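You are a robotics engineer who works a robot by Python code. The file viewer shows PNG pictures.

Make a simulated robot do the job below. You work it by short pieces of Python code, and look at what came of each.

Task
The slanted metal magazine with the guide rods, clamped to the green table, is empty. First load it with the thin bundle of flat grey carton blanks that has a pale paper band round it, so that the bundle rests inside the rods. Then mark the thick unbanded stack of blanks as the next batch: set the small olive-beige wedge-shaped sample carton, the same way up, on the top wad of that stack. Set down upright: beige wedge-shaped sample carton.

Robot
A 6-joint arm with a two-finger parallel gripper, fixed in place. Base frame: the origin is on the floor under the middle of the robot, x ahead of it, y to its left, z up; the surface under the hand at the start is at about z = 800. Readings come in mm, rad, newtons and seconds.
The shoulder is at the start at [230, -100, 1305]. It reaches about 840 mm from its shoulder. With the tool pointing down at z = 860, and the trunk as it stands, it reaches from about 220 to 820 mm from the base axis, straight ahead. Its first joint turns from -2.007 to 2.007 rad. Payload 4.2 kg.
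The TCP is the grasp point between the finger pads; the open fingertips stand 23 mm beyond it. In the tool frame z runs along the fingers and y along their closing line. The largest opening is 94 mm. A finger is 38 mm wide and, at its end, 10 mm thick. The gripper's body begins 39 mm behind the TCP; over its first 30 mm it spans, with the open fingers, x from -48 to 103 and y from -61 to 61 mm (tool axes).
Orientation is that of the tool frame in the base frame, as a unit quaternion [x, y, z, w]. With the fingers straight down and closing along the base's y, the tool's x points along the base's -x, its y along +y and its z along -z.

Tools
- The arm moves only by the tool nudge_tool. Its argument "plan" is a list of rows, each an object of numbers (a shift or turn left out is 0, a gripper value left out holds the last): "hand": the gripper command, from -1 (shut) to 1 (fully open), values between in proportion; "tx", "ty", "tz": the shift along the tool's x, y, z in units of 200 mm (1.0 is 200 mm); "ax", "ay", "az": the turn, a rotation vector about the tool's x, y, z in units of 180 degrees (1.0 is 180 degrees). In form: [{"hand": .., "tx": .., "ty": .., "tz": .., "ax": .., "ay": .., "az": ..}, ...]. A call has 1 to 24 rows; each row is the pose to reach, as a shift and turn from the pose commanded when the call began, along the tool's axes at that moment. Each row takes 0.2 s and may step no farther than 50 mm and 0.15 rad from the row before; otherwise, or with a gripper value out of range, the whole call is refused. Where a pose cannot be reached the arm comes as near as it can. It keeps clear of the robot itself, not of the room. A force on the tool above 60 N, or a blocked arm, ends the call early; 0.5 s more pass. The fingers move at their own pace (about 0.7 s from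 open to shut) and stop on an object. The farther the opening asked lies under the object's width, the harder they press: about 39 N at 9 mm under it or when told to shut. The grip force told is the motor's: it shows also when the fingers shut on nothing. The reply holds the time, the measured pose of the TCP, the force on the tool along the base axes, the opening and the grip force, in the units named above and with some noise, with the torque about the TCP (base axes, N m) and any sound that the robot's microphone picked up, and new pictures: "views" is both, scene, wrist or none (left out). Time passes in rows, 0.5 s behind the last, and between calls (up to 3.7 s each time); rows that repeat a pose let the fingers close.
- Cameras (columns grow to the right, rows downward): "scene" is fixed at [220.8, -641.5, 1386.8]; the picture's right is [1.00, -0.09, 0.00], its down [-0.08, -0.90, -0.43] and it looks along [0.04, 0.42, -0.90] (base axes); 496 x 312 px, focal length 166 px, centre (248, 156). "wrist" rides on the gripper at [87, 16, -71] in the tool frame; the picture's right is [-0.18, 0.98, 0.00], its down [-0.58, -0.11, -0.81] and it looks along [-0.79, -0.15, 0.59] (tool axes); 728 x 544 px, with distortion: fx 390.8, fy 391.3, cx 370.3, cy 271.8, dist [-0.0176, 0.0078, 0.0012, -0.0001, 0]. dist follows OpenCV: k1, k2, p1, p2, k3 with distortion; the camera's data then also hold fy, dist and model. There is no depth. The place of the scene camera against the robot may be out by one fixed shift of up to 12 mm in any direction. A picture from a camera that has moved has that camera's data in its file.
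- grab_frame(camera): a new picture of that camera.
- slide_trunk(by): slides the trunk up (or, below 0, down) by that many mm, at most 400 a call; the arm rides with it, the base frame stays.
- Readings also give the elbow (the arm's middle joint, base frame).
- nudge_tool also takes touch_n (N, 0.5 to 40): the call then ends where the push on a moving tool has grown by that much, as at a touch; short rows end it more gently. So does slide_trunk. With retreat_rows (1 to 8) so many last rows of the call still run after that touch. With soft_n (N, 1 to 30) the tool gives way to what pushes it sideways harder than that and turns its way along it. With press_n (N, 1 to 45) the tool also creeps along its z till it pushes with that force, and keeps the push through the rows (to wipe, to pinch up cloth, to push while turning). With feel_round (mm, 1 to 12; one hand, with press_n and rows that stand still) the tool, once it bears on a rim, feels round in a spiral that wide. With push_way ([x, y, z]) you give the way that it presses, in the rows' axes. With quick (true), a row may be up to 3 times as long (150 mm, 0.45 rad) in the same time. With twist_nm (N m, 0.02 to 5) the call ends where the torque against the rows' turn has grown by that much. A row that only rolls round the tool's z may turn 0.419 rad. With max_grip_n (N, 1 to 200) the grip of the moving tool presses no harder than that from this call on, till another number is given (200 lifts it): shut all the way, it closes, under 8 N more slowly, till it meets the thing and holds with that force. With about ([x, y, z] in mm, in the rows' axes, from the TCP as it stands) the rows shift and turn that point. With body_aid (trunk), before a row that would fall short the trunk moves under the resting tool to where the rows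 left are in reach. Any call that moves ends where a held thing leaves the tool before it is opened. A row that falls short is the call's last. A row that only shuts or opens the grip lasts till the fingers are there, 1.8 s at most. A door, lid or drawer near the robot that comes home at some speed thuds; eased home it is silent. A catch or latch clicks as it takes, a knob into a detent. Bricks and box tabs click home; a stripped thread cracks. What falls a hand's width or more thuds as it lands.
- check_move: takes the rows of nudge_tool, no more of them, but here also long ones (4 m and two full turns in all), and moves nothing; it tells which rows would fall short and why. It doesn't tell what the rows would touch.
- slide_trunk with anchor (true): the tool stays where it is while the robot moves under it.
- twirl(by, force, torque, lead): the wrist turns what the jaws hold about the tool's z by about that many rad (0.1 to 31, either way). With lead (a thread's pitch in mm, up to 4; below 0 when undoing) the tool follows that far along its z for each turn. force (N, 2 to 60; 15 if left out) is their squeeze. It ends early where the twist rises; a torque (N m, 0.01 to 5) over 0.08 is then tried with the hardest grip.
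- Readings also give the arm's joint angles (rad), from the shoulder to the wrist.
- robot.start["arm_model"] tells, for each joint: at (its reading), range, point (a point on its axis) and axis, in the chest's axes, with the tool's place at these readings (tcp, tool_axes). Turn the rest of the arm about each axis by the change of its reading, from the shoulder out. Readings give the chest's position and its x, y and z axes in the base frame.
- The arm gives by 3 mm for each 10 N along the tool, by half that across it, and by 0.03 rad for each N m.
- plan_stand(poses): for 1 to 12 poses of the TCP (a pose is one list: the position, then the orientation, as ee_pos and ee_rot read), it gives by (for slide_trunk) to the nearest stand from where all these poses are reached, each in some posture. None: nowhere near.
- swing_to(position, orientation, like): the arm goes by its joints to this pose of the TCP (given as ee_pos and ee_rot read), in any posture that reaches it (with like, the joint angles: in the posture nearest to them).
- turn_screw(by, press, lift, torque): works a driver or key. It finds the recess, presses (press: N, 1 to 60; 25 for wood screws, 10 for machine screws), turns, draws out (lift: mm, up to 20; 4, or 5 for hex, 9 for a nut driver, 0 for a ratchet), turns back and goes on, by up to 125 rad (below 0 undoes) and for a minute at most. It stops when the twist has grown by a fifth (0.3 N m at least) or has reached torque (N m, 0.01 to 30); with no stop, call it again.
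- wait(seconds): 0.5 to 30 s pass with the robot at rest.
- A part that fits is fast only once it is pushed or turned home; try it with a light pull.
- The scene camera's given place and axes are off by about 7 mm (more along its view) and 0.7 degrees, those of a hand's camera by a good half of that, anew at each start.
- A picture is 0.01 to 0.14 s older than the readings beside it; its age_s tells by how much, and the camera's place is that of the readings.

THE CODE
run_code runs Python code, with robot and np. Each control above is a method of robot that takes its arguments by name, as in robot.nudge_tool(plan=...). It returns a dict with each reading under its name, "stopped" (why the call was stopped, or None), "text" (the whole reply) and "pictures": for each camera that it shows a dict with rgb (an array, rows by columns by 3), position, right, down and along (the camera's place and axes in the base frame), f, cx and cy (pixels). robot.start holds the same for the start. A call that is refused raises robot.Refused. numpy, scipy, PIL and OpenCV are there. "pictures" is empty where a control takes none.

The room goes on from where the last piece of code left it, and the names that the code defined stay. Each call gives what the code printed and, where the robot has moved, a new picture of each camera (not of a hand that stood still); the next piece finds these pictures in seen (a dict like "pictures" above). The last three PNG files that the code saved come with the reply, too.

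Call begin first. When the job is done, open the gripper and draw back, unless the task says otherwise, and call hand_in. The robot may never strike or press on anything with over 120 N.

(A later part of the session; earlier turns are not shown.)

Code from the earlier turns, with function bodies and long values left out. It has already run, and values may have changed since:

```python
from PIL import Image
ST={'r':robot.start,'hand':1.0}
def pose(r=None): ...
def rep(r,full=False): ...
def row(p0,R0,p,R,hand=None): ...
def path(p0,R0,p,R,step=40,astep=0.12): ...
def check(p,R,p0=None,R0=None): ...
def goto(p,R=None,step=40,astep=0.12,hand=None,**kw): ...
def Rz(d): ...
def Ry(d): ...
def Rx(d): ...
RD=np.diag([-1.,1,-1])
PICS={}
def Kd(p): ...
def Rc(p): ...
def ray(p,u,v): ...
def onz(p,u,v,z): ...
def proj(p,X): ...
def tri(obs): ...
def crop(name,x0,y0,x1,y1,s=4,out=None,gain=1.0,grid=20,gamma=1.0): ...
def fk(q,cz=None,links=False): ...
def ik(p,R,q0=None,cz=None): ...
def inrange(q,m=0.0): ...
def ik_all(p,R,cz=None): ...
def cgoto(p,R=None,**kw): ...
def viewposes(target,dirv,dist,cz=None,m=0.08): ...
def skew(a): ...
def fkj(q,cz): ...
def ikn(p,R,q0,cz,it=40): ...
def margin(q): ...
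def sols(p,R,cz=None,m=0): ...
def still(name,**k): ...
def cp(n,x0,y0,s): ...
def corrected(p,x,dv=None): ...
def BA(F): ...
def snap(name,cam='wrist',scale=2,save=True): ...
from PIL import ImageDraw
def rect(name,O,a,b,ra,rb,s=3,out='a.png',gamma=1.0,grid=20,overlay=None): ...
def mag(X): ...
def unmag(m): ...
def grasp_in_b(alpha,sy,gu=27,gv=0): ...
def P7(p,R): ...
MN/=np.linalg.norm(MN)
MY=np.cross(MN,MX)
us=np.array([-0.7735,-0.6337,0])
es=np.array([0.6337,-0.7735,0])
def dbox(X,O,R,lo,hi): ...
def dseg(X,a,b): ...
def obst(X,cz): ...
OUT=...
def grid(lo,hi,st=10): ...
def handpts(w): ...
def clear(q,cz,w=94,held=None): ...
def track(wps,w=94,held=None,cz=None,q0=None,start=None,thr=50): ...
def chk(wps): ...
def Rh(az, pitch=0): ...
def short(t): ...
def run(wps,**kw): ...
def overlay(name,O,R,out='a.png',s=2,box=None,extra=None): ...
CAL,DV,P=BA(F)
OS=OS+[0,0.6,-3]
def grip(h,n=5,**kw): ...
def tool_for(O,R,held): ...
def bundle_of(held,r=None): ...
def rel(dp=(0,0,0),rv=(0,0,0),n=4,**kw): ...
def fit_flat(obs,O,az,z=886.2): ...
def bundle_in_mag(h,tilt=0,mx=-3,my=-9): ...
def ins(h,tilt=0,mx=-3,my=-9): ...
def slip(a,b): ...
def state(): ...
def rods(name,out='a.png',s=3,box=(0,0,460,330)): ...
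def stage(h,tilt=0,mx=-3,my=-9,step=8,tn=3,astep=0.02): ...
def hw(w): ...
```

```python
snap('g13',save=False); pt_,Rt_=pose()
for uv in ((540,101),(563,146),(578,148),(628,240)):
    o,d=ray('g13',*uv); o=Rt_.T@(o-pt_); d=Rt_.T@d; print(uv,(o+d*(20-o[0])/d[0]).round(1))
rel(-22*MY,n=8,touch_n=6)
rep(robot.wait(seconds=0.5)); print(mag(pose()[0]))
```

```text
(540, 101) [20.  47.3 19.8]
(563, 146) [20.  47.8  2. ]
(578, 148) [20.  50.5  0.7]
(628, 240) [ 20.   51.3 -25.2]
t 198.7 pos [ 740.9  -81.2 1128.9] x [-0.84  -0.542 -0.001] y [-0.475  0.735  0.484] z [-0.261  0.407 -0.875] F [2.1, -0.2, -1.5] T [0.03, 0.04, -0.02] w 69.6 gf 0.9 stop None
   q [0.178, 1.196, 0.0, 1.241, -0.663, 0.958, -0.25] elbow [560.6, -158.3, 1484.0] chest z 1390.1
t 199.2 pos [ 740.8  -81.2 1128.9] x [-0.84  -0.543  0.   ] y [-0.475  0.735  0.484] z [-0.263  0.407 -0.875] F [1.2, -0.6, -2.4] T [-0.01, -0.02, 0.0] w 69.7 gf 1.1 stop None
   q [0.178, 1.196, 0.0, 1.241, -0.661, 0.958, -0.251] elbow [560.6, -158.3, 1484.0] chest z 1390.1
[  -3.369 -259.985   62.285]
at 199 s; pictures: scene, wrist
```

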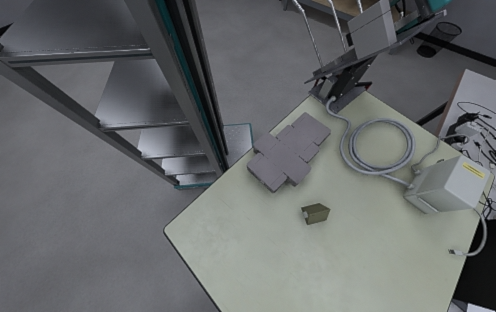

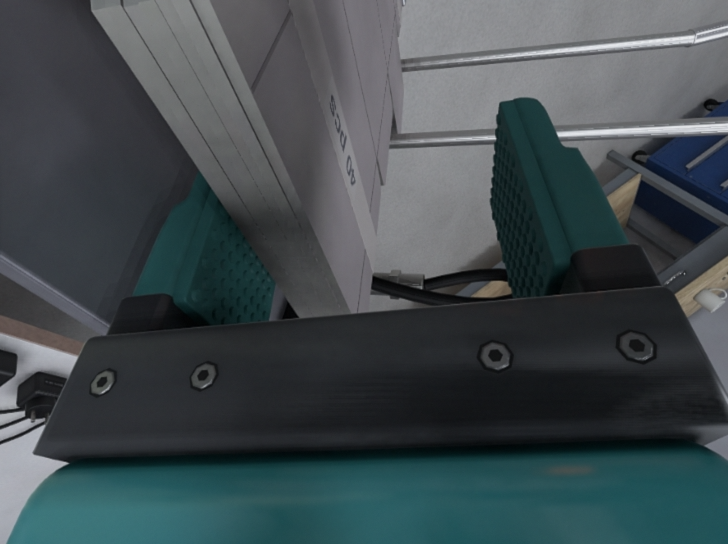

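```python
for w_ in (78,86):
    r=robot.nudge_tool(plan=[{'hand':hw(w_)}]); ST['r']=r
    print(w_,r['grip_width'],r['ft_force'],r['wrist_torque'],mag(pose()[0]).round(1),r['stopped'])
r=rel(-36*MY,n=18,touch_n=6); print(r['text'])
rep(robot.wait(seconds=0.6)); print(mag(pose()[0]))
snap('s3',cam='scene',save=False); crop('s3',280,0,470,130,s=7,out='a.png',gamma=0.7);
```

```text
78 78.1 [2.0, -1.6, -1.0] [0.0, 0.06, -0.03] [  -3.3 -260.    61.5] None
86 86.5 [0.3, -1.2, -1.6] [-0.01, 0.04, -0.04] [  -3.4 -259.8   61.9] None
t 205.5 pos [ 754.4 -101.1 1156.5] x [-0.84  -0.542 -0.001] y [-0.476  0.736  0.482] z [-0.261  0.406 -0.876] F [0.2, 0.5, -0.2] T [0.02, -0.02, -0.01] w 86.0 gf 0.0 stop None
   q [0.216, 1.189, 0.0, 1.148, -0.756, 1.051, -0.171] elbow [563.3, -173.5, 1486.1] chest z 1390.1
clock: 205.5
ee_pos: [754.4, -101.1, 1156.5]
ee_rot: [-0.274, 0.929, 0.239, -0.07]
ft_force: [0.2, 0.5, -0.2]
wrist_torque: [0.02, -0.02, -0.01]
grip_width: 86.0
finger_force: 0.0
joint angles: [0.216, 1.189, 0.0, 1.148, -0.756, 1.051, -0.171]
elbow: [563.3, -173.5, 1486.1]
joints allow a turn about the tool's z of: [3.142, -2.793]
trunk travel left (down, up): [-985.0, 5.0]
chest position: [229.8, -0.2, 1390.1]
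chest axes: [[1.0, 0.0, -0.0002], [0.0, 1.0, 0.0001], [0.0002, -0.0001, 1.0]]
t 206.1 pos [ 754.3 -101.2 1156.7] x [-0.84  -0.542 -0.001] y [-0.476  0.736  0.482] z [-0.261  0.406 -0.876] F [-0.9, -0.4, -0.3] T [0.03, 0.03, 0.0] w 86.0 gf 0.1 stop None
   q [0.216, 1.189, 0.0, 1.15, -0.757, 1.051, -0.171] elbow [563.3, -173.5, 1486.1] chest z 1390.1
[  -2.846 -296.754   60.591]
at 206 s; pictures: scene, wrist, a.png
```

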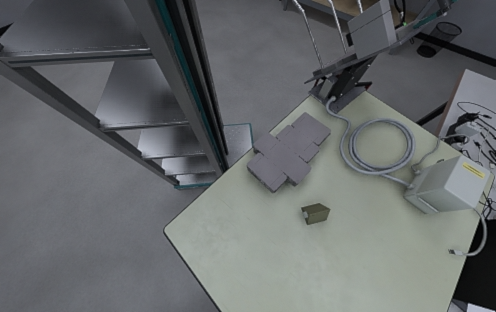

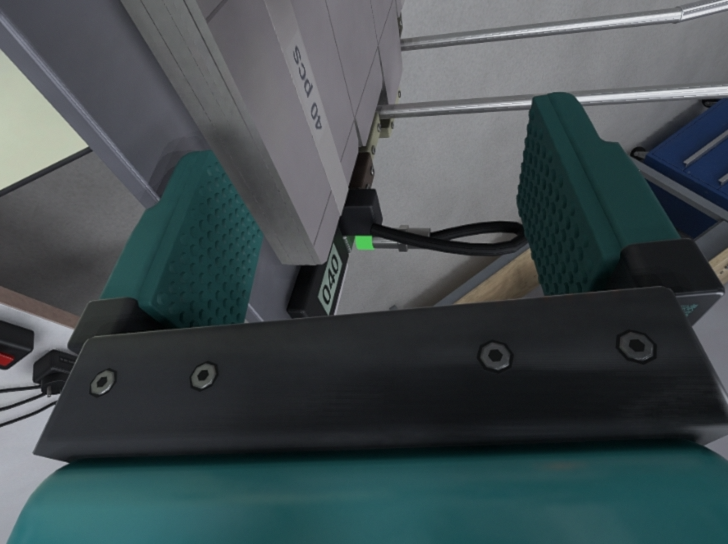

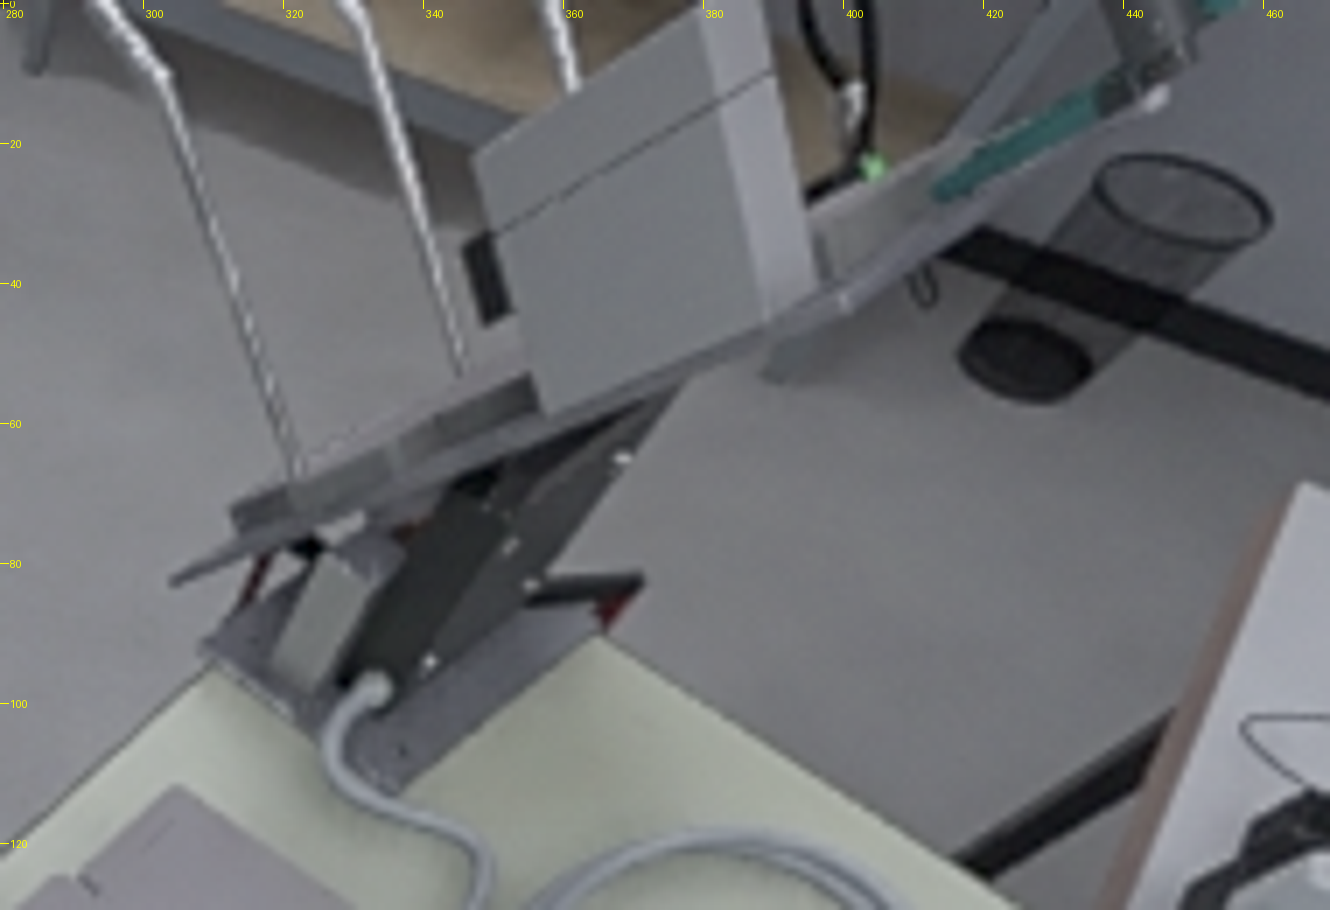

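```python
p0,R0=pose()
w=[(p0+60*MN-8*MY,R0),(p0+220*MN-20*MY,R0),([560,100,1420],Rz(10)@RD),([500,260,1420],Rz(-50)@RD)]
track(w,w=86,thr=70)
run(w[:1],step=10,touch_n=5); run(w[1:],step=25,astep=0.1,hand=1.0)
still('w26',save=False)
Ob,Rb=bundle_in_mag(10,0,-3,-5); overlay('w26',Ob,Rb,s=4,box=(240,0,540,310))
```

```text
0 [ 731.  -66. 1200.] q [ 0.16  1.03  0.    1.35 -0.72  1.   -0.16] marg 0.72 err 0.000 dq 0.05 {'hand-plate': 13, 'hand-post': 70, 'hand-block': 65, 'hand-right': 54}
1 [ 668.   34. 1309.] q [-0.02  0.69  0.    1.64 -0.77  0.94  0.05] marg 0.69 err 0.000 dq 0.05 {'hand-block': 68, 'hand-right': 67}
2 [ 560.  100. 1420.] q [-0.55  0.19  0.    1.92 -0.    1.03  0.37] marg 0.51 err 0.000 dq 0.10 {}
3 [ 500.  260. 1420.] q [-0.93  0.36  0.    1.68 -0.    1.1   1.8 ] marg 0.51 err 0.001 dq 0.11 {}
t 208.9 pos [ 731.1  -64.8 1200.1] x [-0.84  -0.542 -0.002] y [-0.476  0.736  0.48 ] z [-0.259  0.405 -0.877] F [-0.1, 0.2, 0.5] T [0.01, 0.01, -0.01] w 86.0 gf 0.1 stop None
   q [0.159, 1.025, 0.0, 1.356, -0.719, 0.991, -0.168] elbow [543.4, -148.7, 1539.6] chest z 1390.1
t 210.8 pos [ 667.9   33.8 1311.4] x [-0.84  -0.542 -0.002] y [-0.476  0.736  0.48 ] z [-0.259  0.405 -0.877] F [0.5, 0.3, 0.0] T [-0.01, 0.01, 0.02] w 93.9 gf 0.0 stop None
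   q [-0.019, 0.688, 0.0, 1.641, -0.775, 0.944, 0.056] elbow [482.0, -95.5, 1638.2] chest z 1390.1
t 212.8 pos [ 559.1  100.5 1417.7] x [-0.985 -0.175 -0.   ] y [-0.175  0.985  0.002] z [-0.     0.002 -1.   ] F [1.1, -1.0, -0.3] T [0.01, -0.01, -0.02] w 93.9 gf 0.1 stop None
   q [-0.546, 0.19, 0.0, 1.929, -0.003, 1.021, 0.375] elbow [316.3, -45.5, 1727.9] chest z 1390.1
t 215.5 pos [ 502.   259.9 1418.4] x [-0.637  0.771 -0.002] y [ 0.771  0.637 -0.01 ] z [-0.006 -0.008 -1.   ] F [-0.4, 0.4, -0.3] T [-0.02, -0.01, 0.01] w 93.9 gf 0.0 stop None
   q [-0.925, 0.367, 0.0, 1.672, 0.0, 1.112, 1.805] elbow [325.2, 24.9, 1704.8] chest z 1390.1
at 216 s; pictures: scene, wrist, a.png
```

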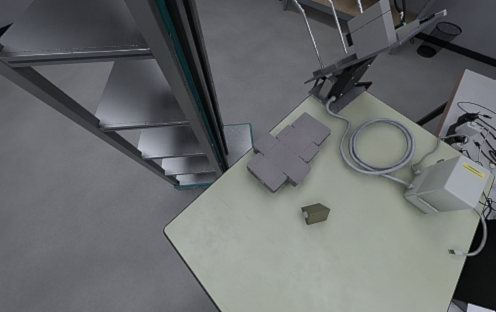

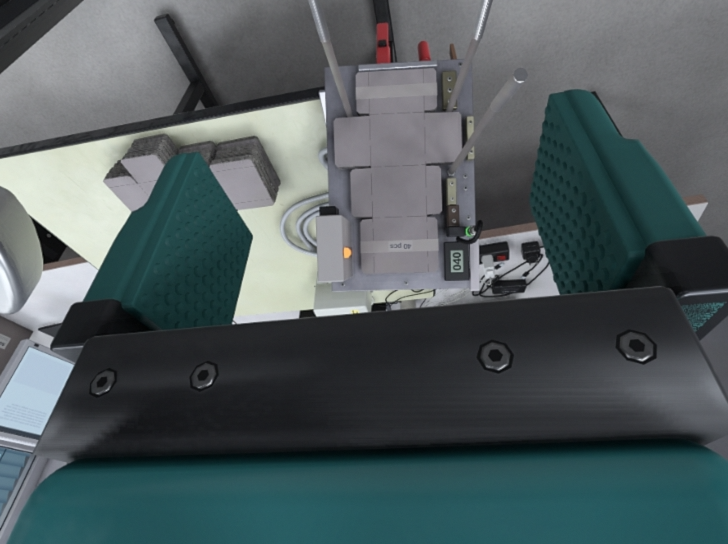

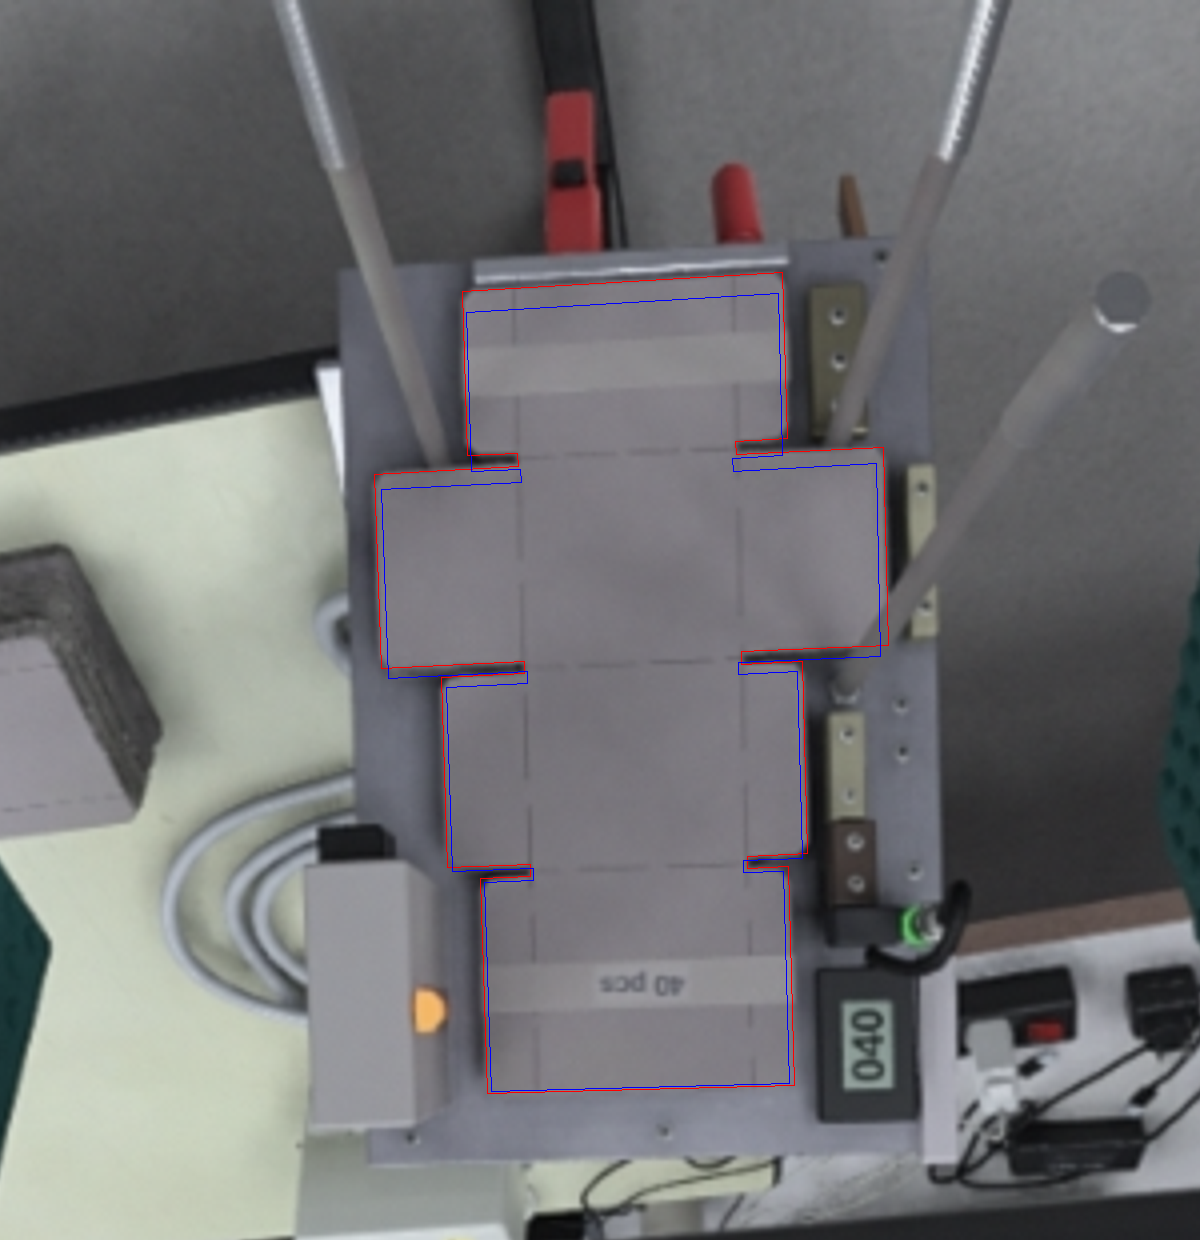

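```python
w=[([540,50,1470],Rz(-60)@RD),([540,-200,1470],Rz(-70)@RD),([470,-330,1420],Rz(-82.4)@RD)]
track(w,thr=100); run(w,step=35,astep=0.1)
rep(robot.slide_trunk(by=-130))
Rc_=Rz(-82.4)@RD
w=[([440,-260,1180],Rc_)]; track(w,thr=100); run(w,step=25)
still('w27',save=False); rect('w27',OS,us,es,(-30,360),(-130,130),s=3,out='a.png',overlay=[[(u,-v) for u,v in OUT],[(u,v) for u,v in OUT]]);
```

```text
0 [ 540.   50. 1470.] q [-0.45  0.03  0.    1.96 -0.    1.16  1.5 ] marg 0.34 err 0.000 dq 0.05 {}
1 [ 540. -200. 1470.] q [ 0.31 -0.03  0.    2.02 -0.    1.15  0.91] marg 0.25 err 0.000 dq 0.06 {}
2 [ 470. -330. 1420.] q [ 0.76  0.05  0.    2.11 -0.    0.99  0.68] marg 0.29 err 0.000 dq 0.06 {}
t 217.9 pos [ 540.7   49.9 1472.2] x [-0.502  0.865  0.003] y [0.865 0.502 0.01 ] z [ 0.007  0.008 -1.   ] F [-0.5, 0.3, -0.4] T [-0.05, 0.0, 0.02] w 93.9 gf 0.0 stop None
   q [-0.443, 0.023, 0.0, 1.957, -0.009, 1.155, 1.496] elbow [271.7, -78.3, 1738.3] chest z 1390.1
t 220.0 pos [ 537.5 -199.1 1470.9] x [-0.341  0.94  -0.004] y [ 0.94   0.341 -0.002] z [-0.001 -0.004 -1.   ] F [0.0, -0.2, -0.5] T [0.0, -0.02, 0.0] w 93.9 gf 0.1 stop None
   q [0.305, -0.033, 0.0, 2.025, 0.009, 1.15, 0.909] elbow [255.5, -107.1, 1740.4] chest z 1390.1
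t 221.5 pos [ 471.3 -330.7 1417.2] x [-0.133  0.991 -0.004] y [ 0.991  0.133 -0.005] z [-0.004 -0.005 -1.   ] F [0.0, 0.0, -0.6] T [-0.04, 0.01, 0.01] w 93.9 gf 0.1 stop None
   q [0.757, 0.054, 0.0, 2.107, 0.009, 0.979, 0.674] elbow [270.2, -138.7, 1736.8] chest z 1390.1
t 223.6 pos [ 471.8 -330.6 1288.6] x [-0.133  0.991 -0.003] y [ 0.991  0.133 -0.003] z [-0.003 -0.003 -1.   ] F [-0.2, 0.0, 0.2] T [0.02, 0.02, 0.01] w 93.9 gf 0.1 stop None
   q [0.759, 0.054, 0.0, 2.107, 0.007, 0.981, 0.674] elbow [269.8, -139.0, 1610.1] chest z 1260.3
0 [ 440. -260. 1180.] q [ 0.65  0.1   0.    2.5  -0.    0.54  0.79] marg 0.07 err 0.000 dq 0.07 {'hand-housing': 68}
t 225.2 pos [ 441.2 -259.6 1180. ] x [-0.131  0.991 -0.004] y [ 0.991  0.131 -0.005] z [-0.004 -0.005 -1.   ] F [0.6, 0.2, -0.3] T [0.0, 0.02, -0.01] w 93.9 gf 0.0 stop None
   q [0.642, 0.108, 0.0, 2.498, 0.005, 0.538, 0.794] elbow [287.4, -145.1, 1602.2] chest z 1260.3
at 226 s; pictures: scene, wrist, a.png
```

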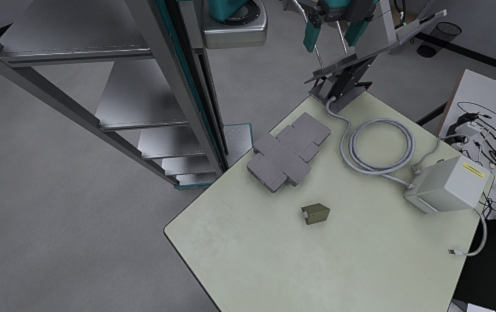

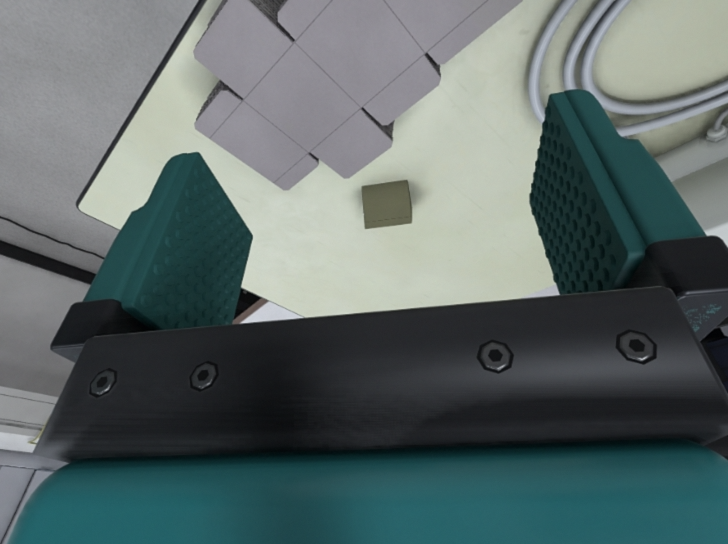

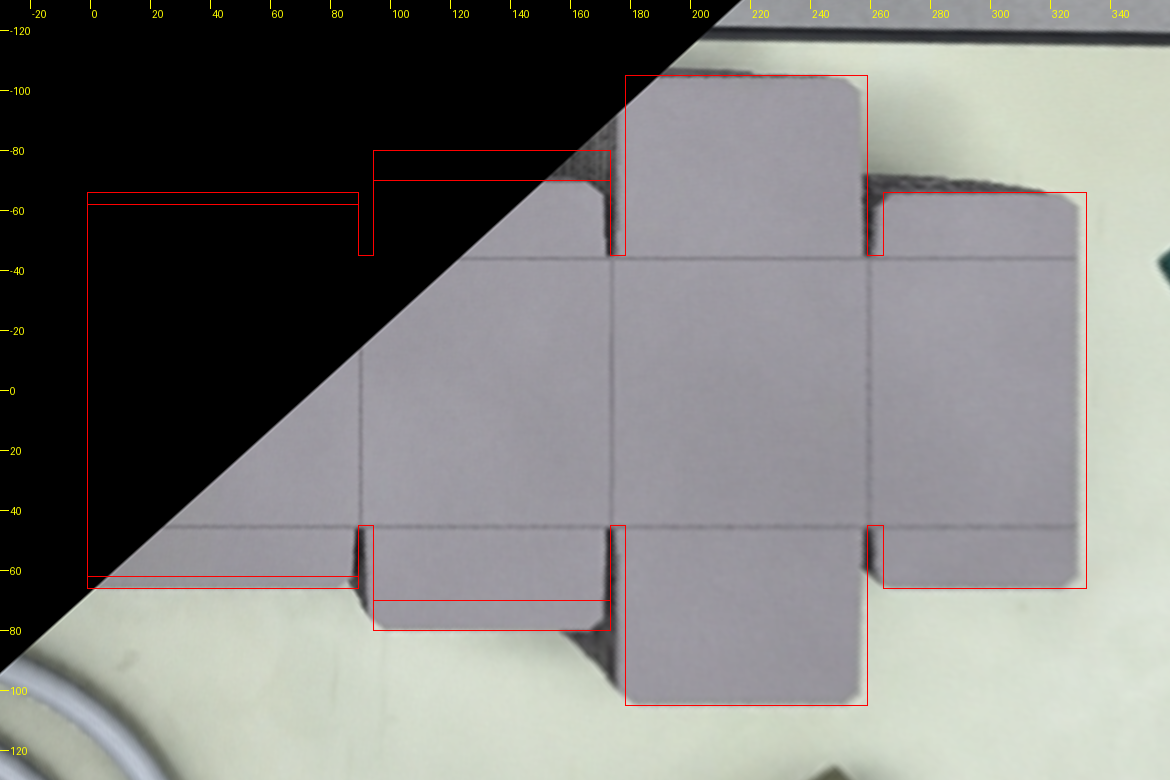

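```python
CC=(P['cB_farS']+P['cB_farN']+P['cB_nearS']+P['cB_nearN'])/4; print(CC,(P['cR_far']+P['cR_near'])/2)
pC=np.array([CC[0]-0.5,CC[1],835.])
w=[([442,-480,1080],Rc_),(pC+[0,0,130],Rc_),(pC+[0,0,65],Rc_)]
pS=OS+178*us; pS[2]=867+33
track(w+[(pC,Rc_),(pC+[0,0,130],Rc_),(pS+[0,0,65],Rc_),(pS,Rc_)],thr=40); print(chk(w+[(pC,Rc_),(pC+[0,0,130],Rc_),(pS+[0,0,65],Rc_),(pS,Rc_)]))
run(w,step=25); still('w28',save=False)
def cartonov(name,off=np.zeros(3),out='a.png',s=3,box=(130,0,630,330)):
    p=PICS[name]; im=Image.fromarray(p['rgb']).resize((728*s,544*s),Image.BICUBIC); d=ImageDraw.Draw(im)
    seq=['cR_far','cB_farS','cB_farN','cR_far','cR_near','cB_nearS','cB_nearN','cR_near','cB_nearN','cB_farN','cB_farS','cB_nearS']
    uv=(proj(p,[P[k]+off for k in seq])+.5)*s; d.line([tuple(x) for x in uv],fill='red'); im.crop([b*s for b in box]).save(out)
cartonov('w28')
```

```text
[ 442.004 -603.757  802.298] [ 441.529 -603.407  862.534]
0 [ 442. -480. 1080.] q [ 1.06  0.68  0.    1.94 -0.    0.52  0.38] marg 0.10 err 0.000 dq 0.06 {}
1 [ 442. -604.  965.] q [ 1.17  1.15  0.    1.37 -0.    0.63  0.27] marg 0.67 err 0.000 dq 0.08 {}
2 [ 442. -604.  900.] q [ 1.17  1.3   0.    1.27 -0.    0.57  0.27] marg 0.78 err 0.001 dq 0.04 {'hand-carton': 10}
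3 [ 442. -604.  835.] q [ 1.17  1.48  0.    1.11 -0.    0.55  0.27] marg 0.78 err 0.000 dq 0.05 {'wrist-carton': 25, 'hand-table': 10, 'hand-stack': 20, 'hand-carton': 3}
4 [ 442. -604.  965.] q [ 1.17  1.15  0.    1.37 -0.    0.63  0.27] marg 0.78 err 0.000 dq 0.05 {'hand-table': 29, 'hand-stack': 38, 'hand-carton': 3}
5 [ 387. -379.  965.] q [ 1.06  0.89  0.    2.29 -0.   -0.04  0.38] marg 0.27 err 0.000 dq 0.10 {}
6 [ 387. -379.  900.] q [ 1.06  1.09  0.    2.19 -0.   -0.14  0.38] marg 0.30 err 0.000 dq 0.05 {'hand-stack': 10}
every row is in reach
t 228.2 pos [ 441.1 -478.4 1077.6] x [-0.131  0.991  0.006] y [0.991 0.131 0.   ] z [-0.     0.006 -1.   ] F [-0.1, -0.4, 0.2] T [0.04, 0.03, 0.02] w 93.9 gf 0.1 stop None
   q [1.066, 0.688, 0.0, 1.944, -0.005, 0.513, 0.374] elbow [348.3, -321.5, 1506.9] chest z 1260.3
t 230.0 pos [ 440.5 -605.4  965.1] x [-0.131  0.991  0.004] y [0.991 0.131 0.002] z [ 0.001  0.004 -1.   ] F [-1.4, 0.5, 0.3] T [0.0, -0.01, 0.0] w 93.9 gf 0.0 stop None
   q [1.178, 1.15, 0.0, 1.354, -0.003, 0.641, 0.264] elbow [360.0, -408.5, 1369.2] chest z 1260.4
t 231.1 pos [ 442.2 -605.8  901.5] x [-0.134  0.991 -0.003] y [ 0.991  0.134 -0.   ] z [ 0.    -0.003 -1.   ] F [-0.3, -0.6, 0.4] T [-0.01, 0.0, 0.03] w 93.9 gf 0.0 stop None
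   q [1.173, 1.3, 0.0, 1.262, 0.002, 0.574, 0.265] elbow [365.8, -421.8, 1318.5] chest z 1260.4
at 232 s; pictures: scene, wrist, a.png
```

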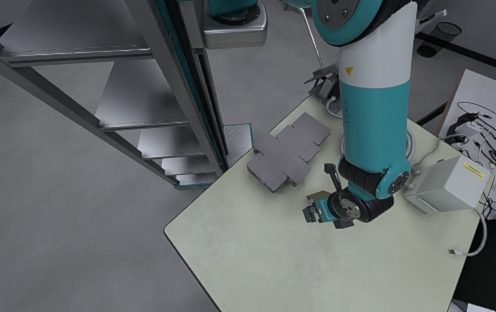

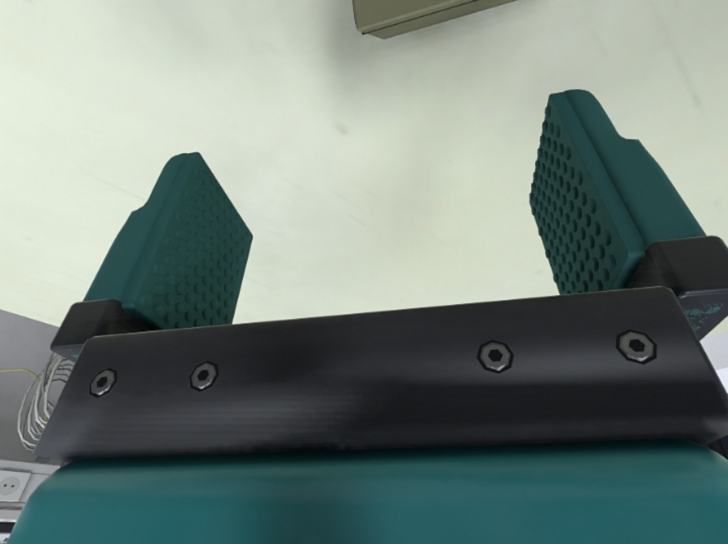

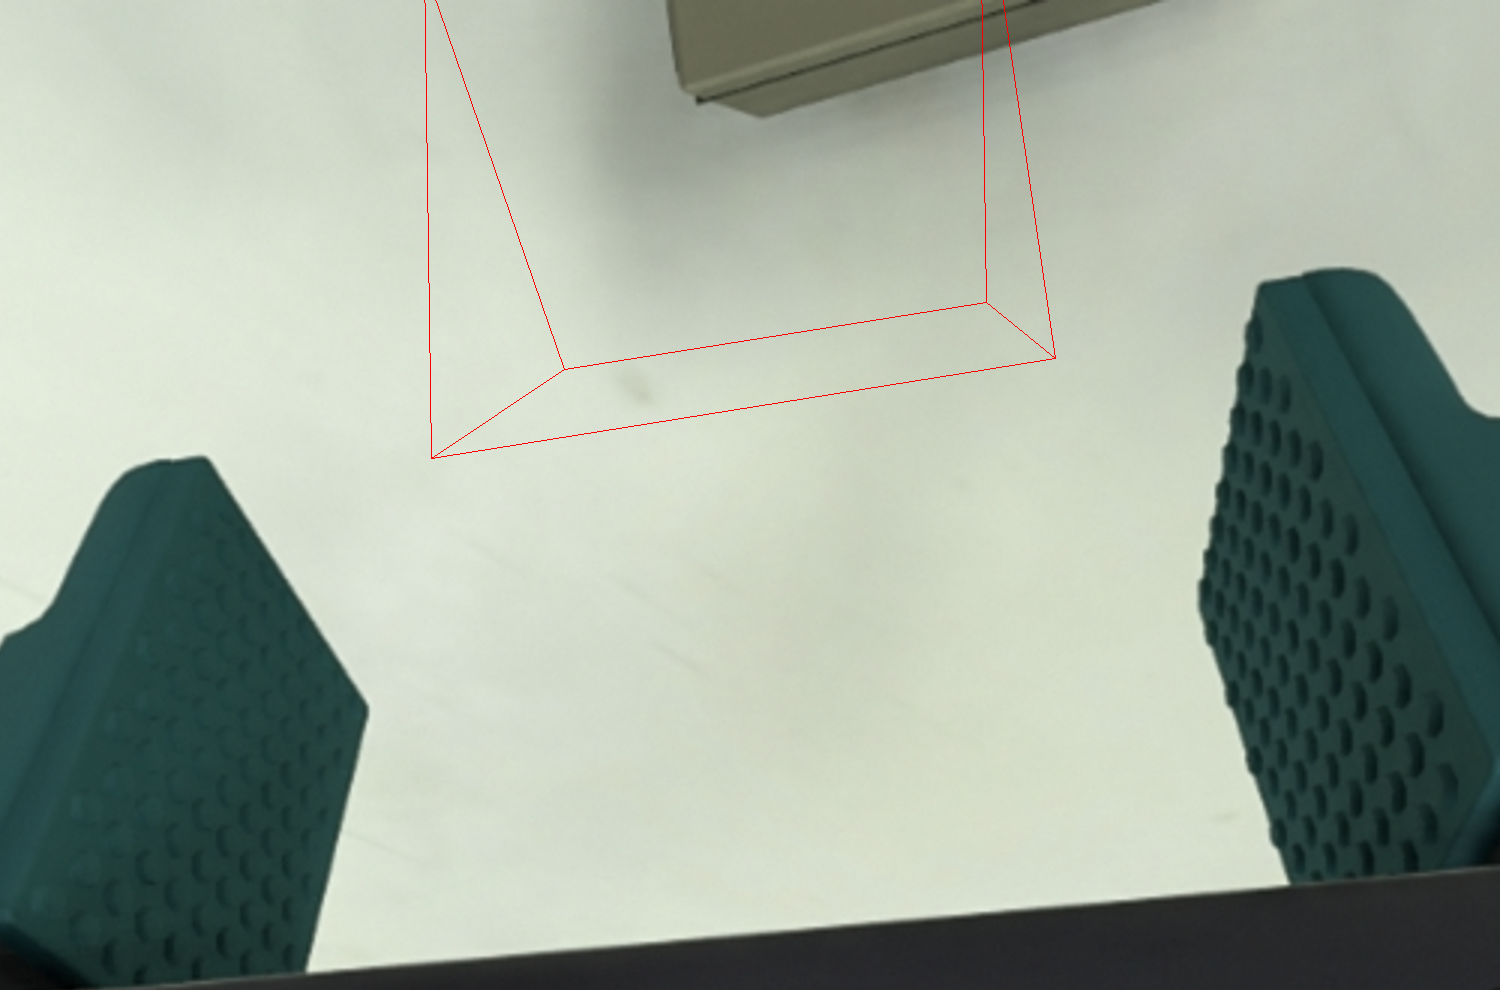

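```python
cartonov('w27',out='a.png',s=5,box=(280,120,480,280))
snap('s4',cam='scene',save=False)
ims=[crop(k,270,150,390,250,s=6,out='tmp.png') for k in ('s0','s3','s4')]
Image.fromarray(np.hstack([np.array(i) for i in ims])).save('b.png')
print(ST['r']['text'])
print(onz('w28',130+680/3,88/3,862.5),onz('w28',130+763/3,117/3,802.3))
snap('w29');
```

```text
clock: 231.7
ee_pos: [442.3, -605.9, 901.3]
ee_rot: [0.658, 0.753, -0.001, 0.002]
ft_force: [0.0, -0.7, -0.5]
mean force: [-0.01, -0.45, 0.34]
wrist_torque: [-0.02, -0.03, -0.01]
grip_width: 93.9
finger_force: 0.0
joint angles: [1.173, 1.3, 0.0, 1.262, 0.002, 0.574, 0.265]
elbow: [366.0, -419.0, 1318.4]
trunk travel left (down, up): [-855.0, 135.0]
chest position: [229.9, 0.5, 1260.3]
chest axes: [[1.0, 0.0, 0.0], [0.0, 1.0, 0.0002], [0.0, -0.0002, 1.0]]
[ 438.961 -570.74   862.5  ] [ 446.177 -599.812  802.3  ]
at 232 s; pictures: a.png, tmp.png, w29.png
```

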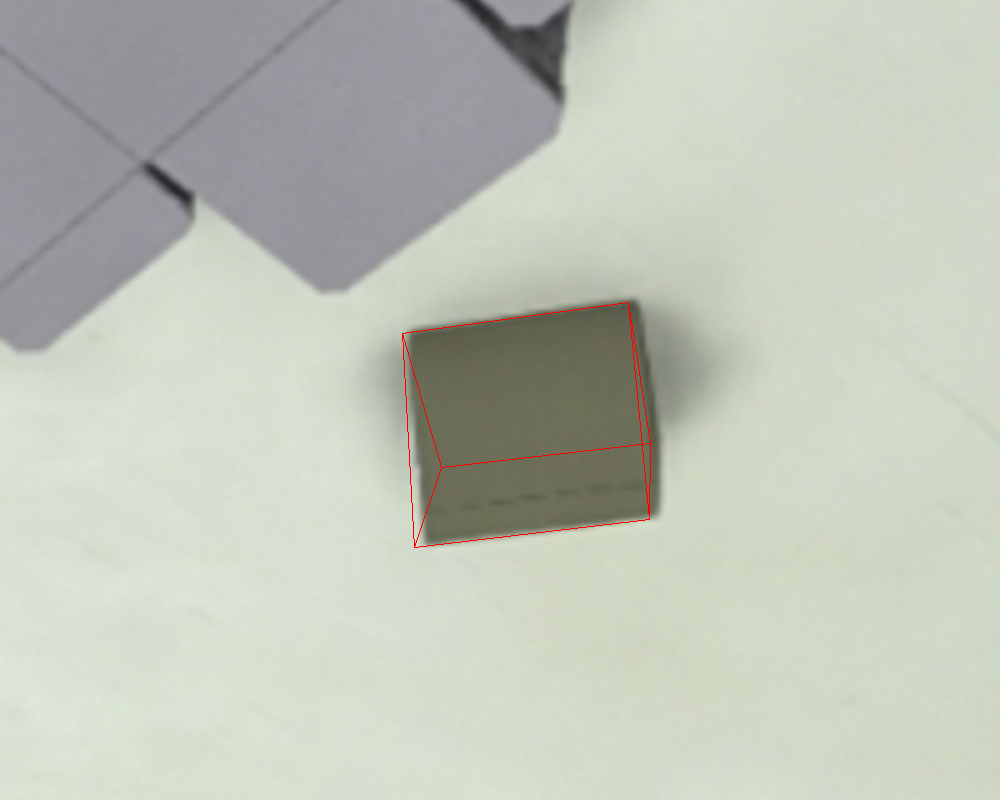

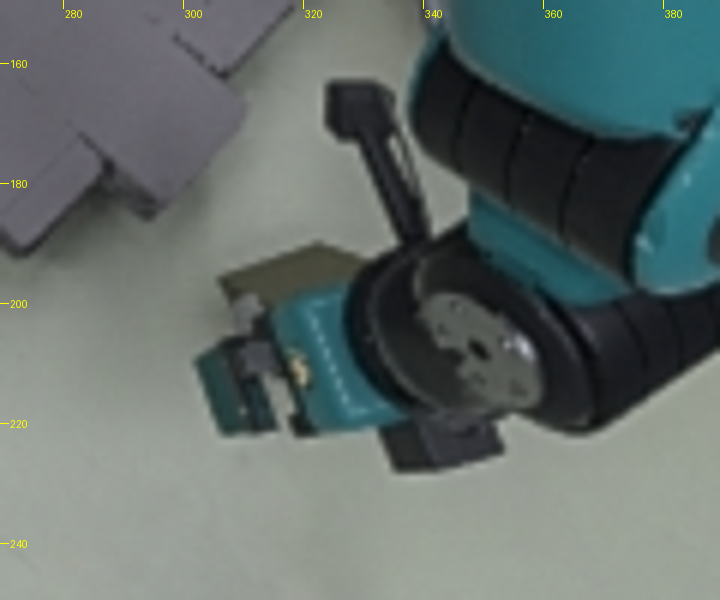

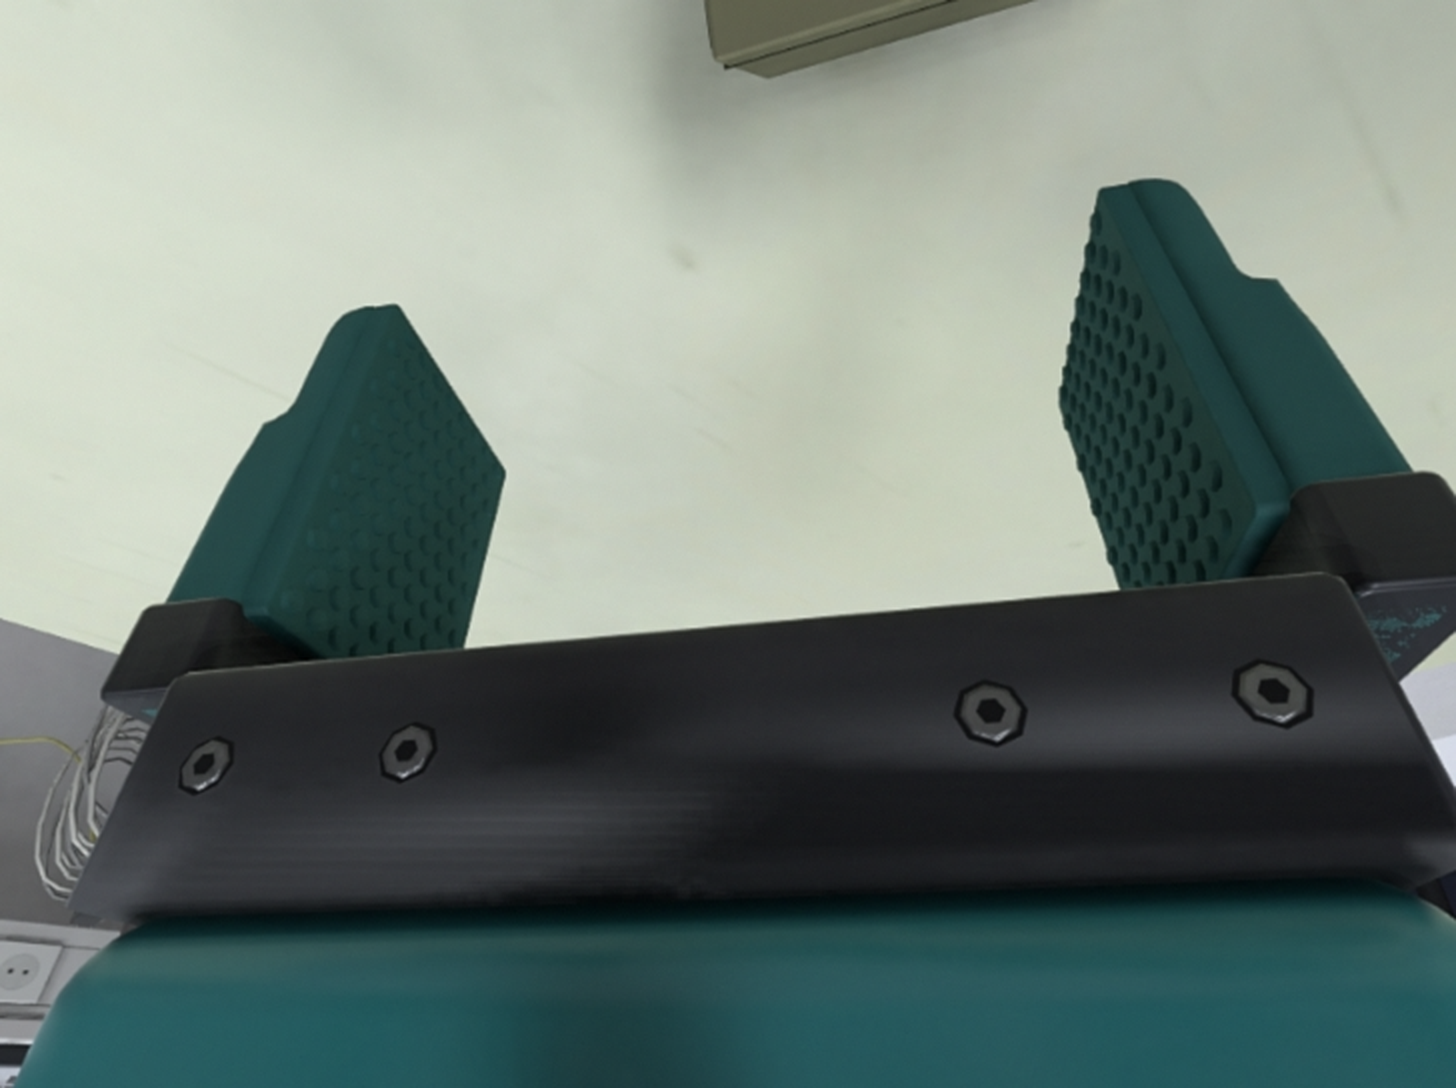

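```python
p0,R0=pose()
run([(p0+[0,0,60],Rc_),([470,-510,990],Rc_)],step=20)
still('w30',save=False); crop('w30',240,0,560,260,s=4,out='a.png')
rep(robot.wait(seconds=3)); snap('w31',save=False)
print('change',np.abs(PICS['w30']['rgb'][:260,240:540].astype(float)-PICS['w31']['rgb'][:260,240:540]).mean())
run([([400,-590,1000],Rz(10)@RD)],step=20,astep=0.12)
still('w32',save=False); crop('w32',240,0,560,260,s=4,out='b.png');
```

```text
t 232.8 pos [ 440.8 -603.   960.3] x [-0.134  0.991 -0.004] y [0.991 0.134 0.001] z [ 0.002 -0.004 -1.   ] F [-1.1, 0.3, 0.1] T [0.0, 0.0, 0.01] w 93.9 gf 0.1 stop None
   q [1.173, 1.152, 0.0, 1.368, 0.002, 0.616, 0.265] elbow [362.0, -407.4, 1368.3] chest z 1260.3
t 234.5 pos [ 470.5 -510.9  990.7] x [-0.131  0.991 -0.002] y [0.991 0.131 0.001] z [ 0.002 -0.001 -1.   ] F [0.5, -0.1, -0.4] T [0.0, -0.02, -0.02] w 93.9 gf 0.1 stop None
   q [1.042, 0.96, 0.0, 1.726, -0.002, 0.456, 0.398] elbow [385.4, -370.8, 1429.2] chest z 1260.3
t 238.1 pos [ 470.7 -511.   990.3] x [-0.131  0.991  0.   ] y [0.991 0.131 0.   ] z [ 0.  0. -1.] F [0.0, 0.0, 0.6] T [0.0, 0.0, 0.02] w 93.9 gf 0.0 stop None
   q [1.042, 0.962, 0.0, 1.724, -0.003, 0.457, 0.398] elbow [385.4, -365.1, 1428.3] chest z 1260.3
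change 2.8390470085470088
t 241.3 pos [ 400.8 -590.1  999.1] x [-0.986 -0.169 -0.004] y [-0.169  0.986  0.004] z [ 0.004  0.004 -1.   ] F [-0.8, -0.1, 0.0] T [0.01, 0.0, -0.01] w 93.9 gf 0.1 stop None
   q [1.237, 1.016, 0.0, 1.534, -0.005, 0.595, -1.405] elbow [335.5, -400.4, 1413.3] chest z 1260.3
at 242 s; pictures: scene, wrist, a.png, b.png
```

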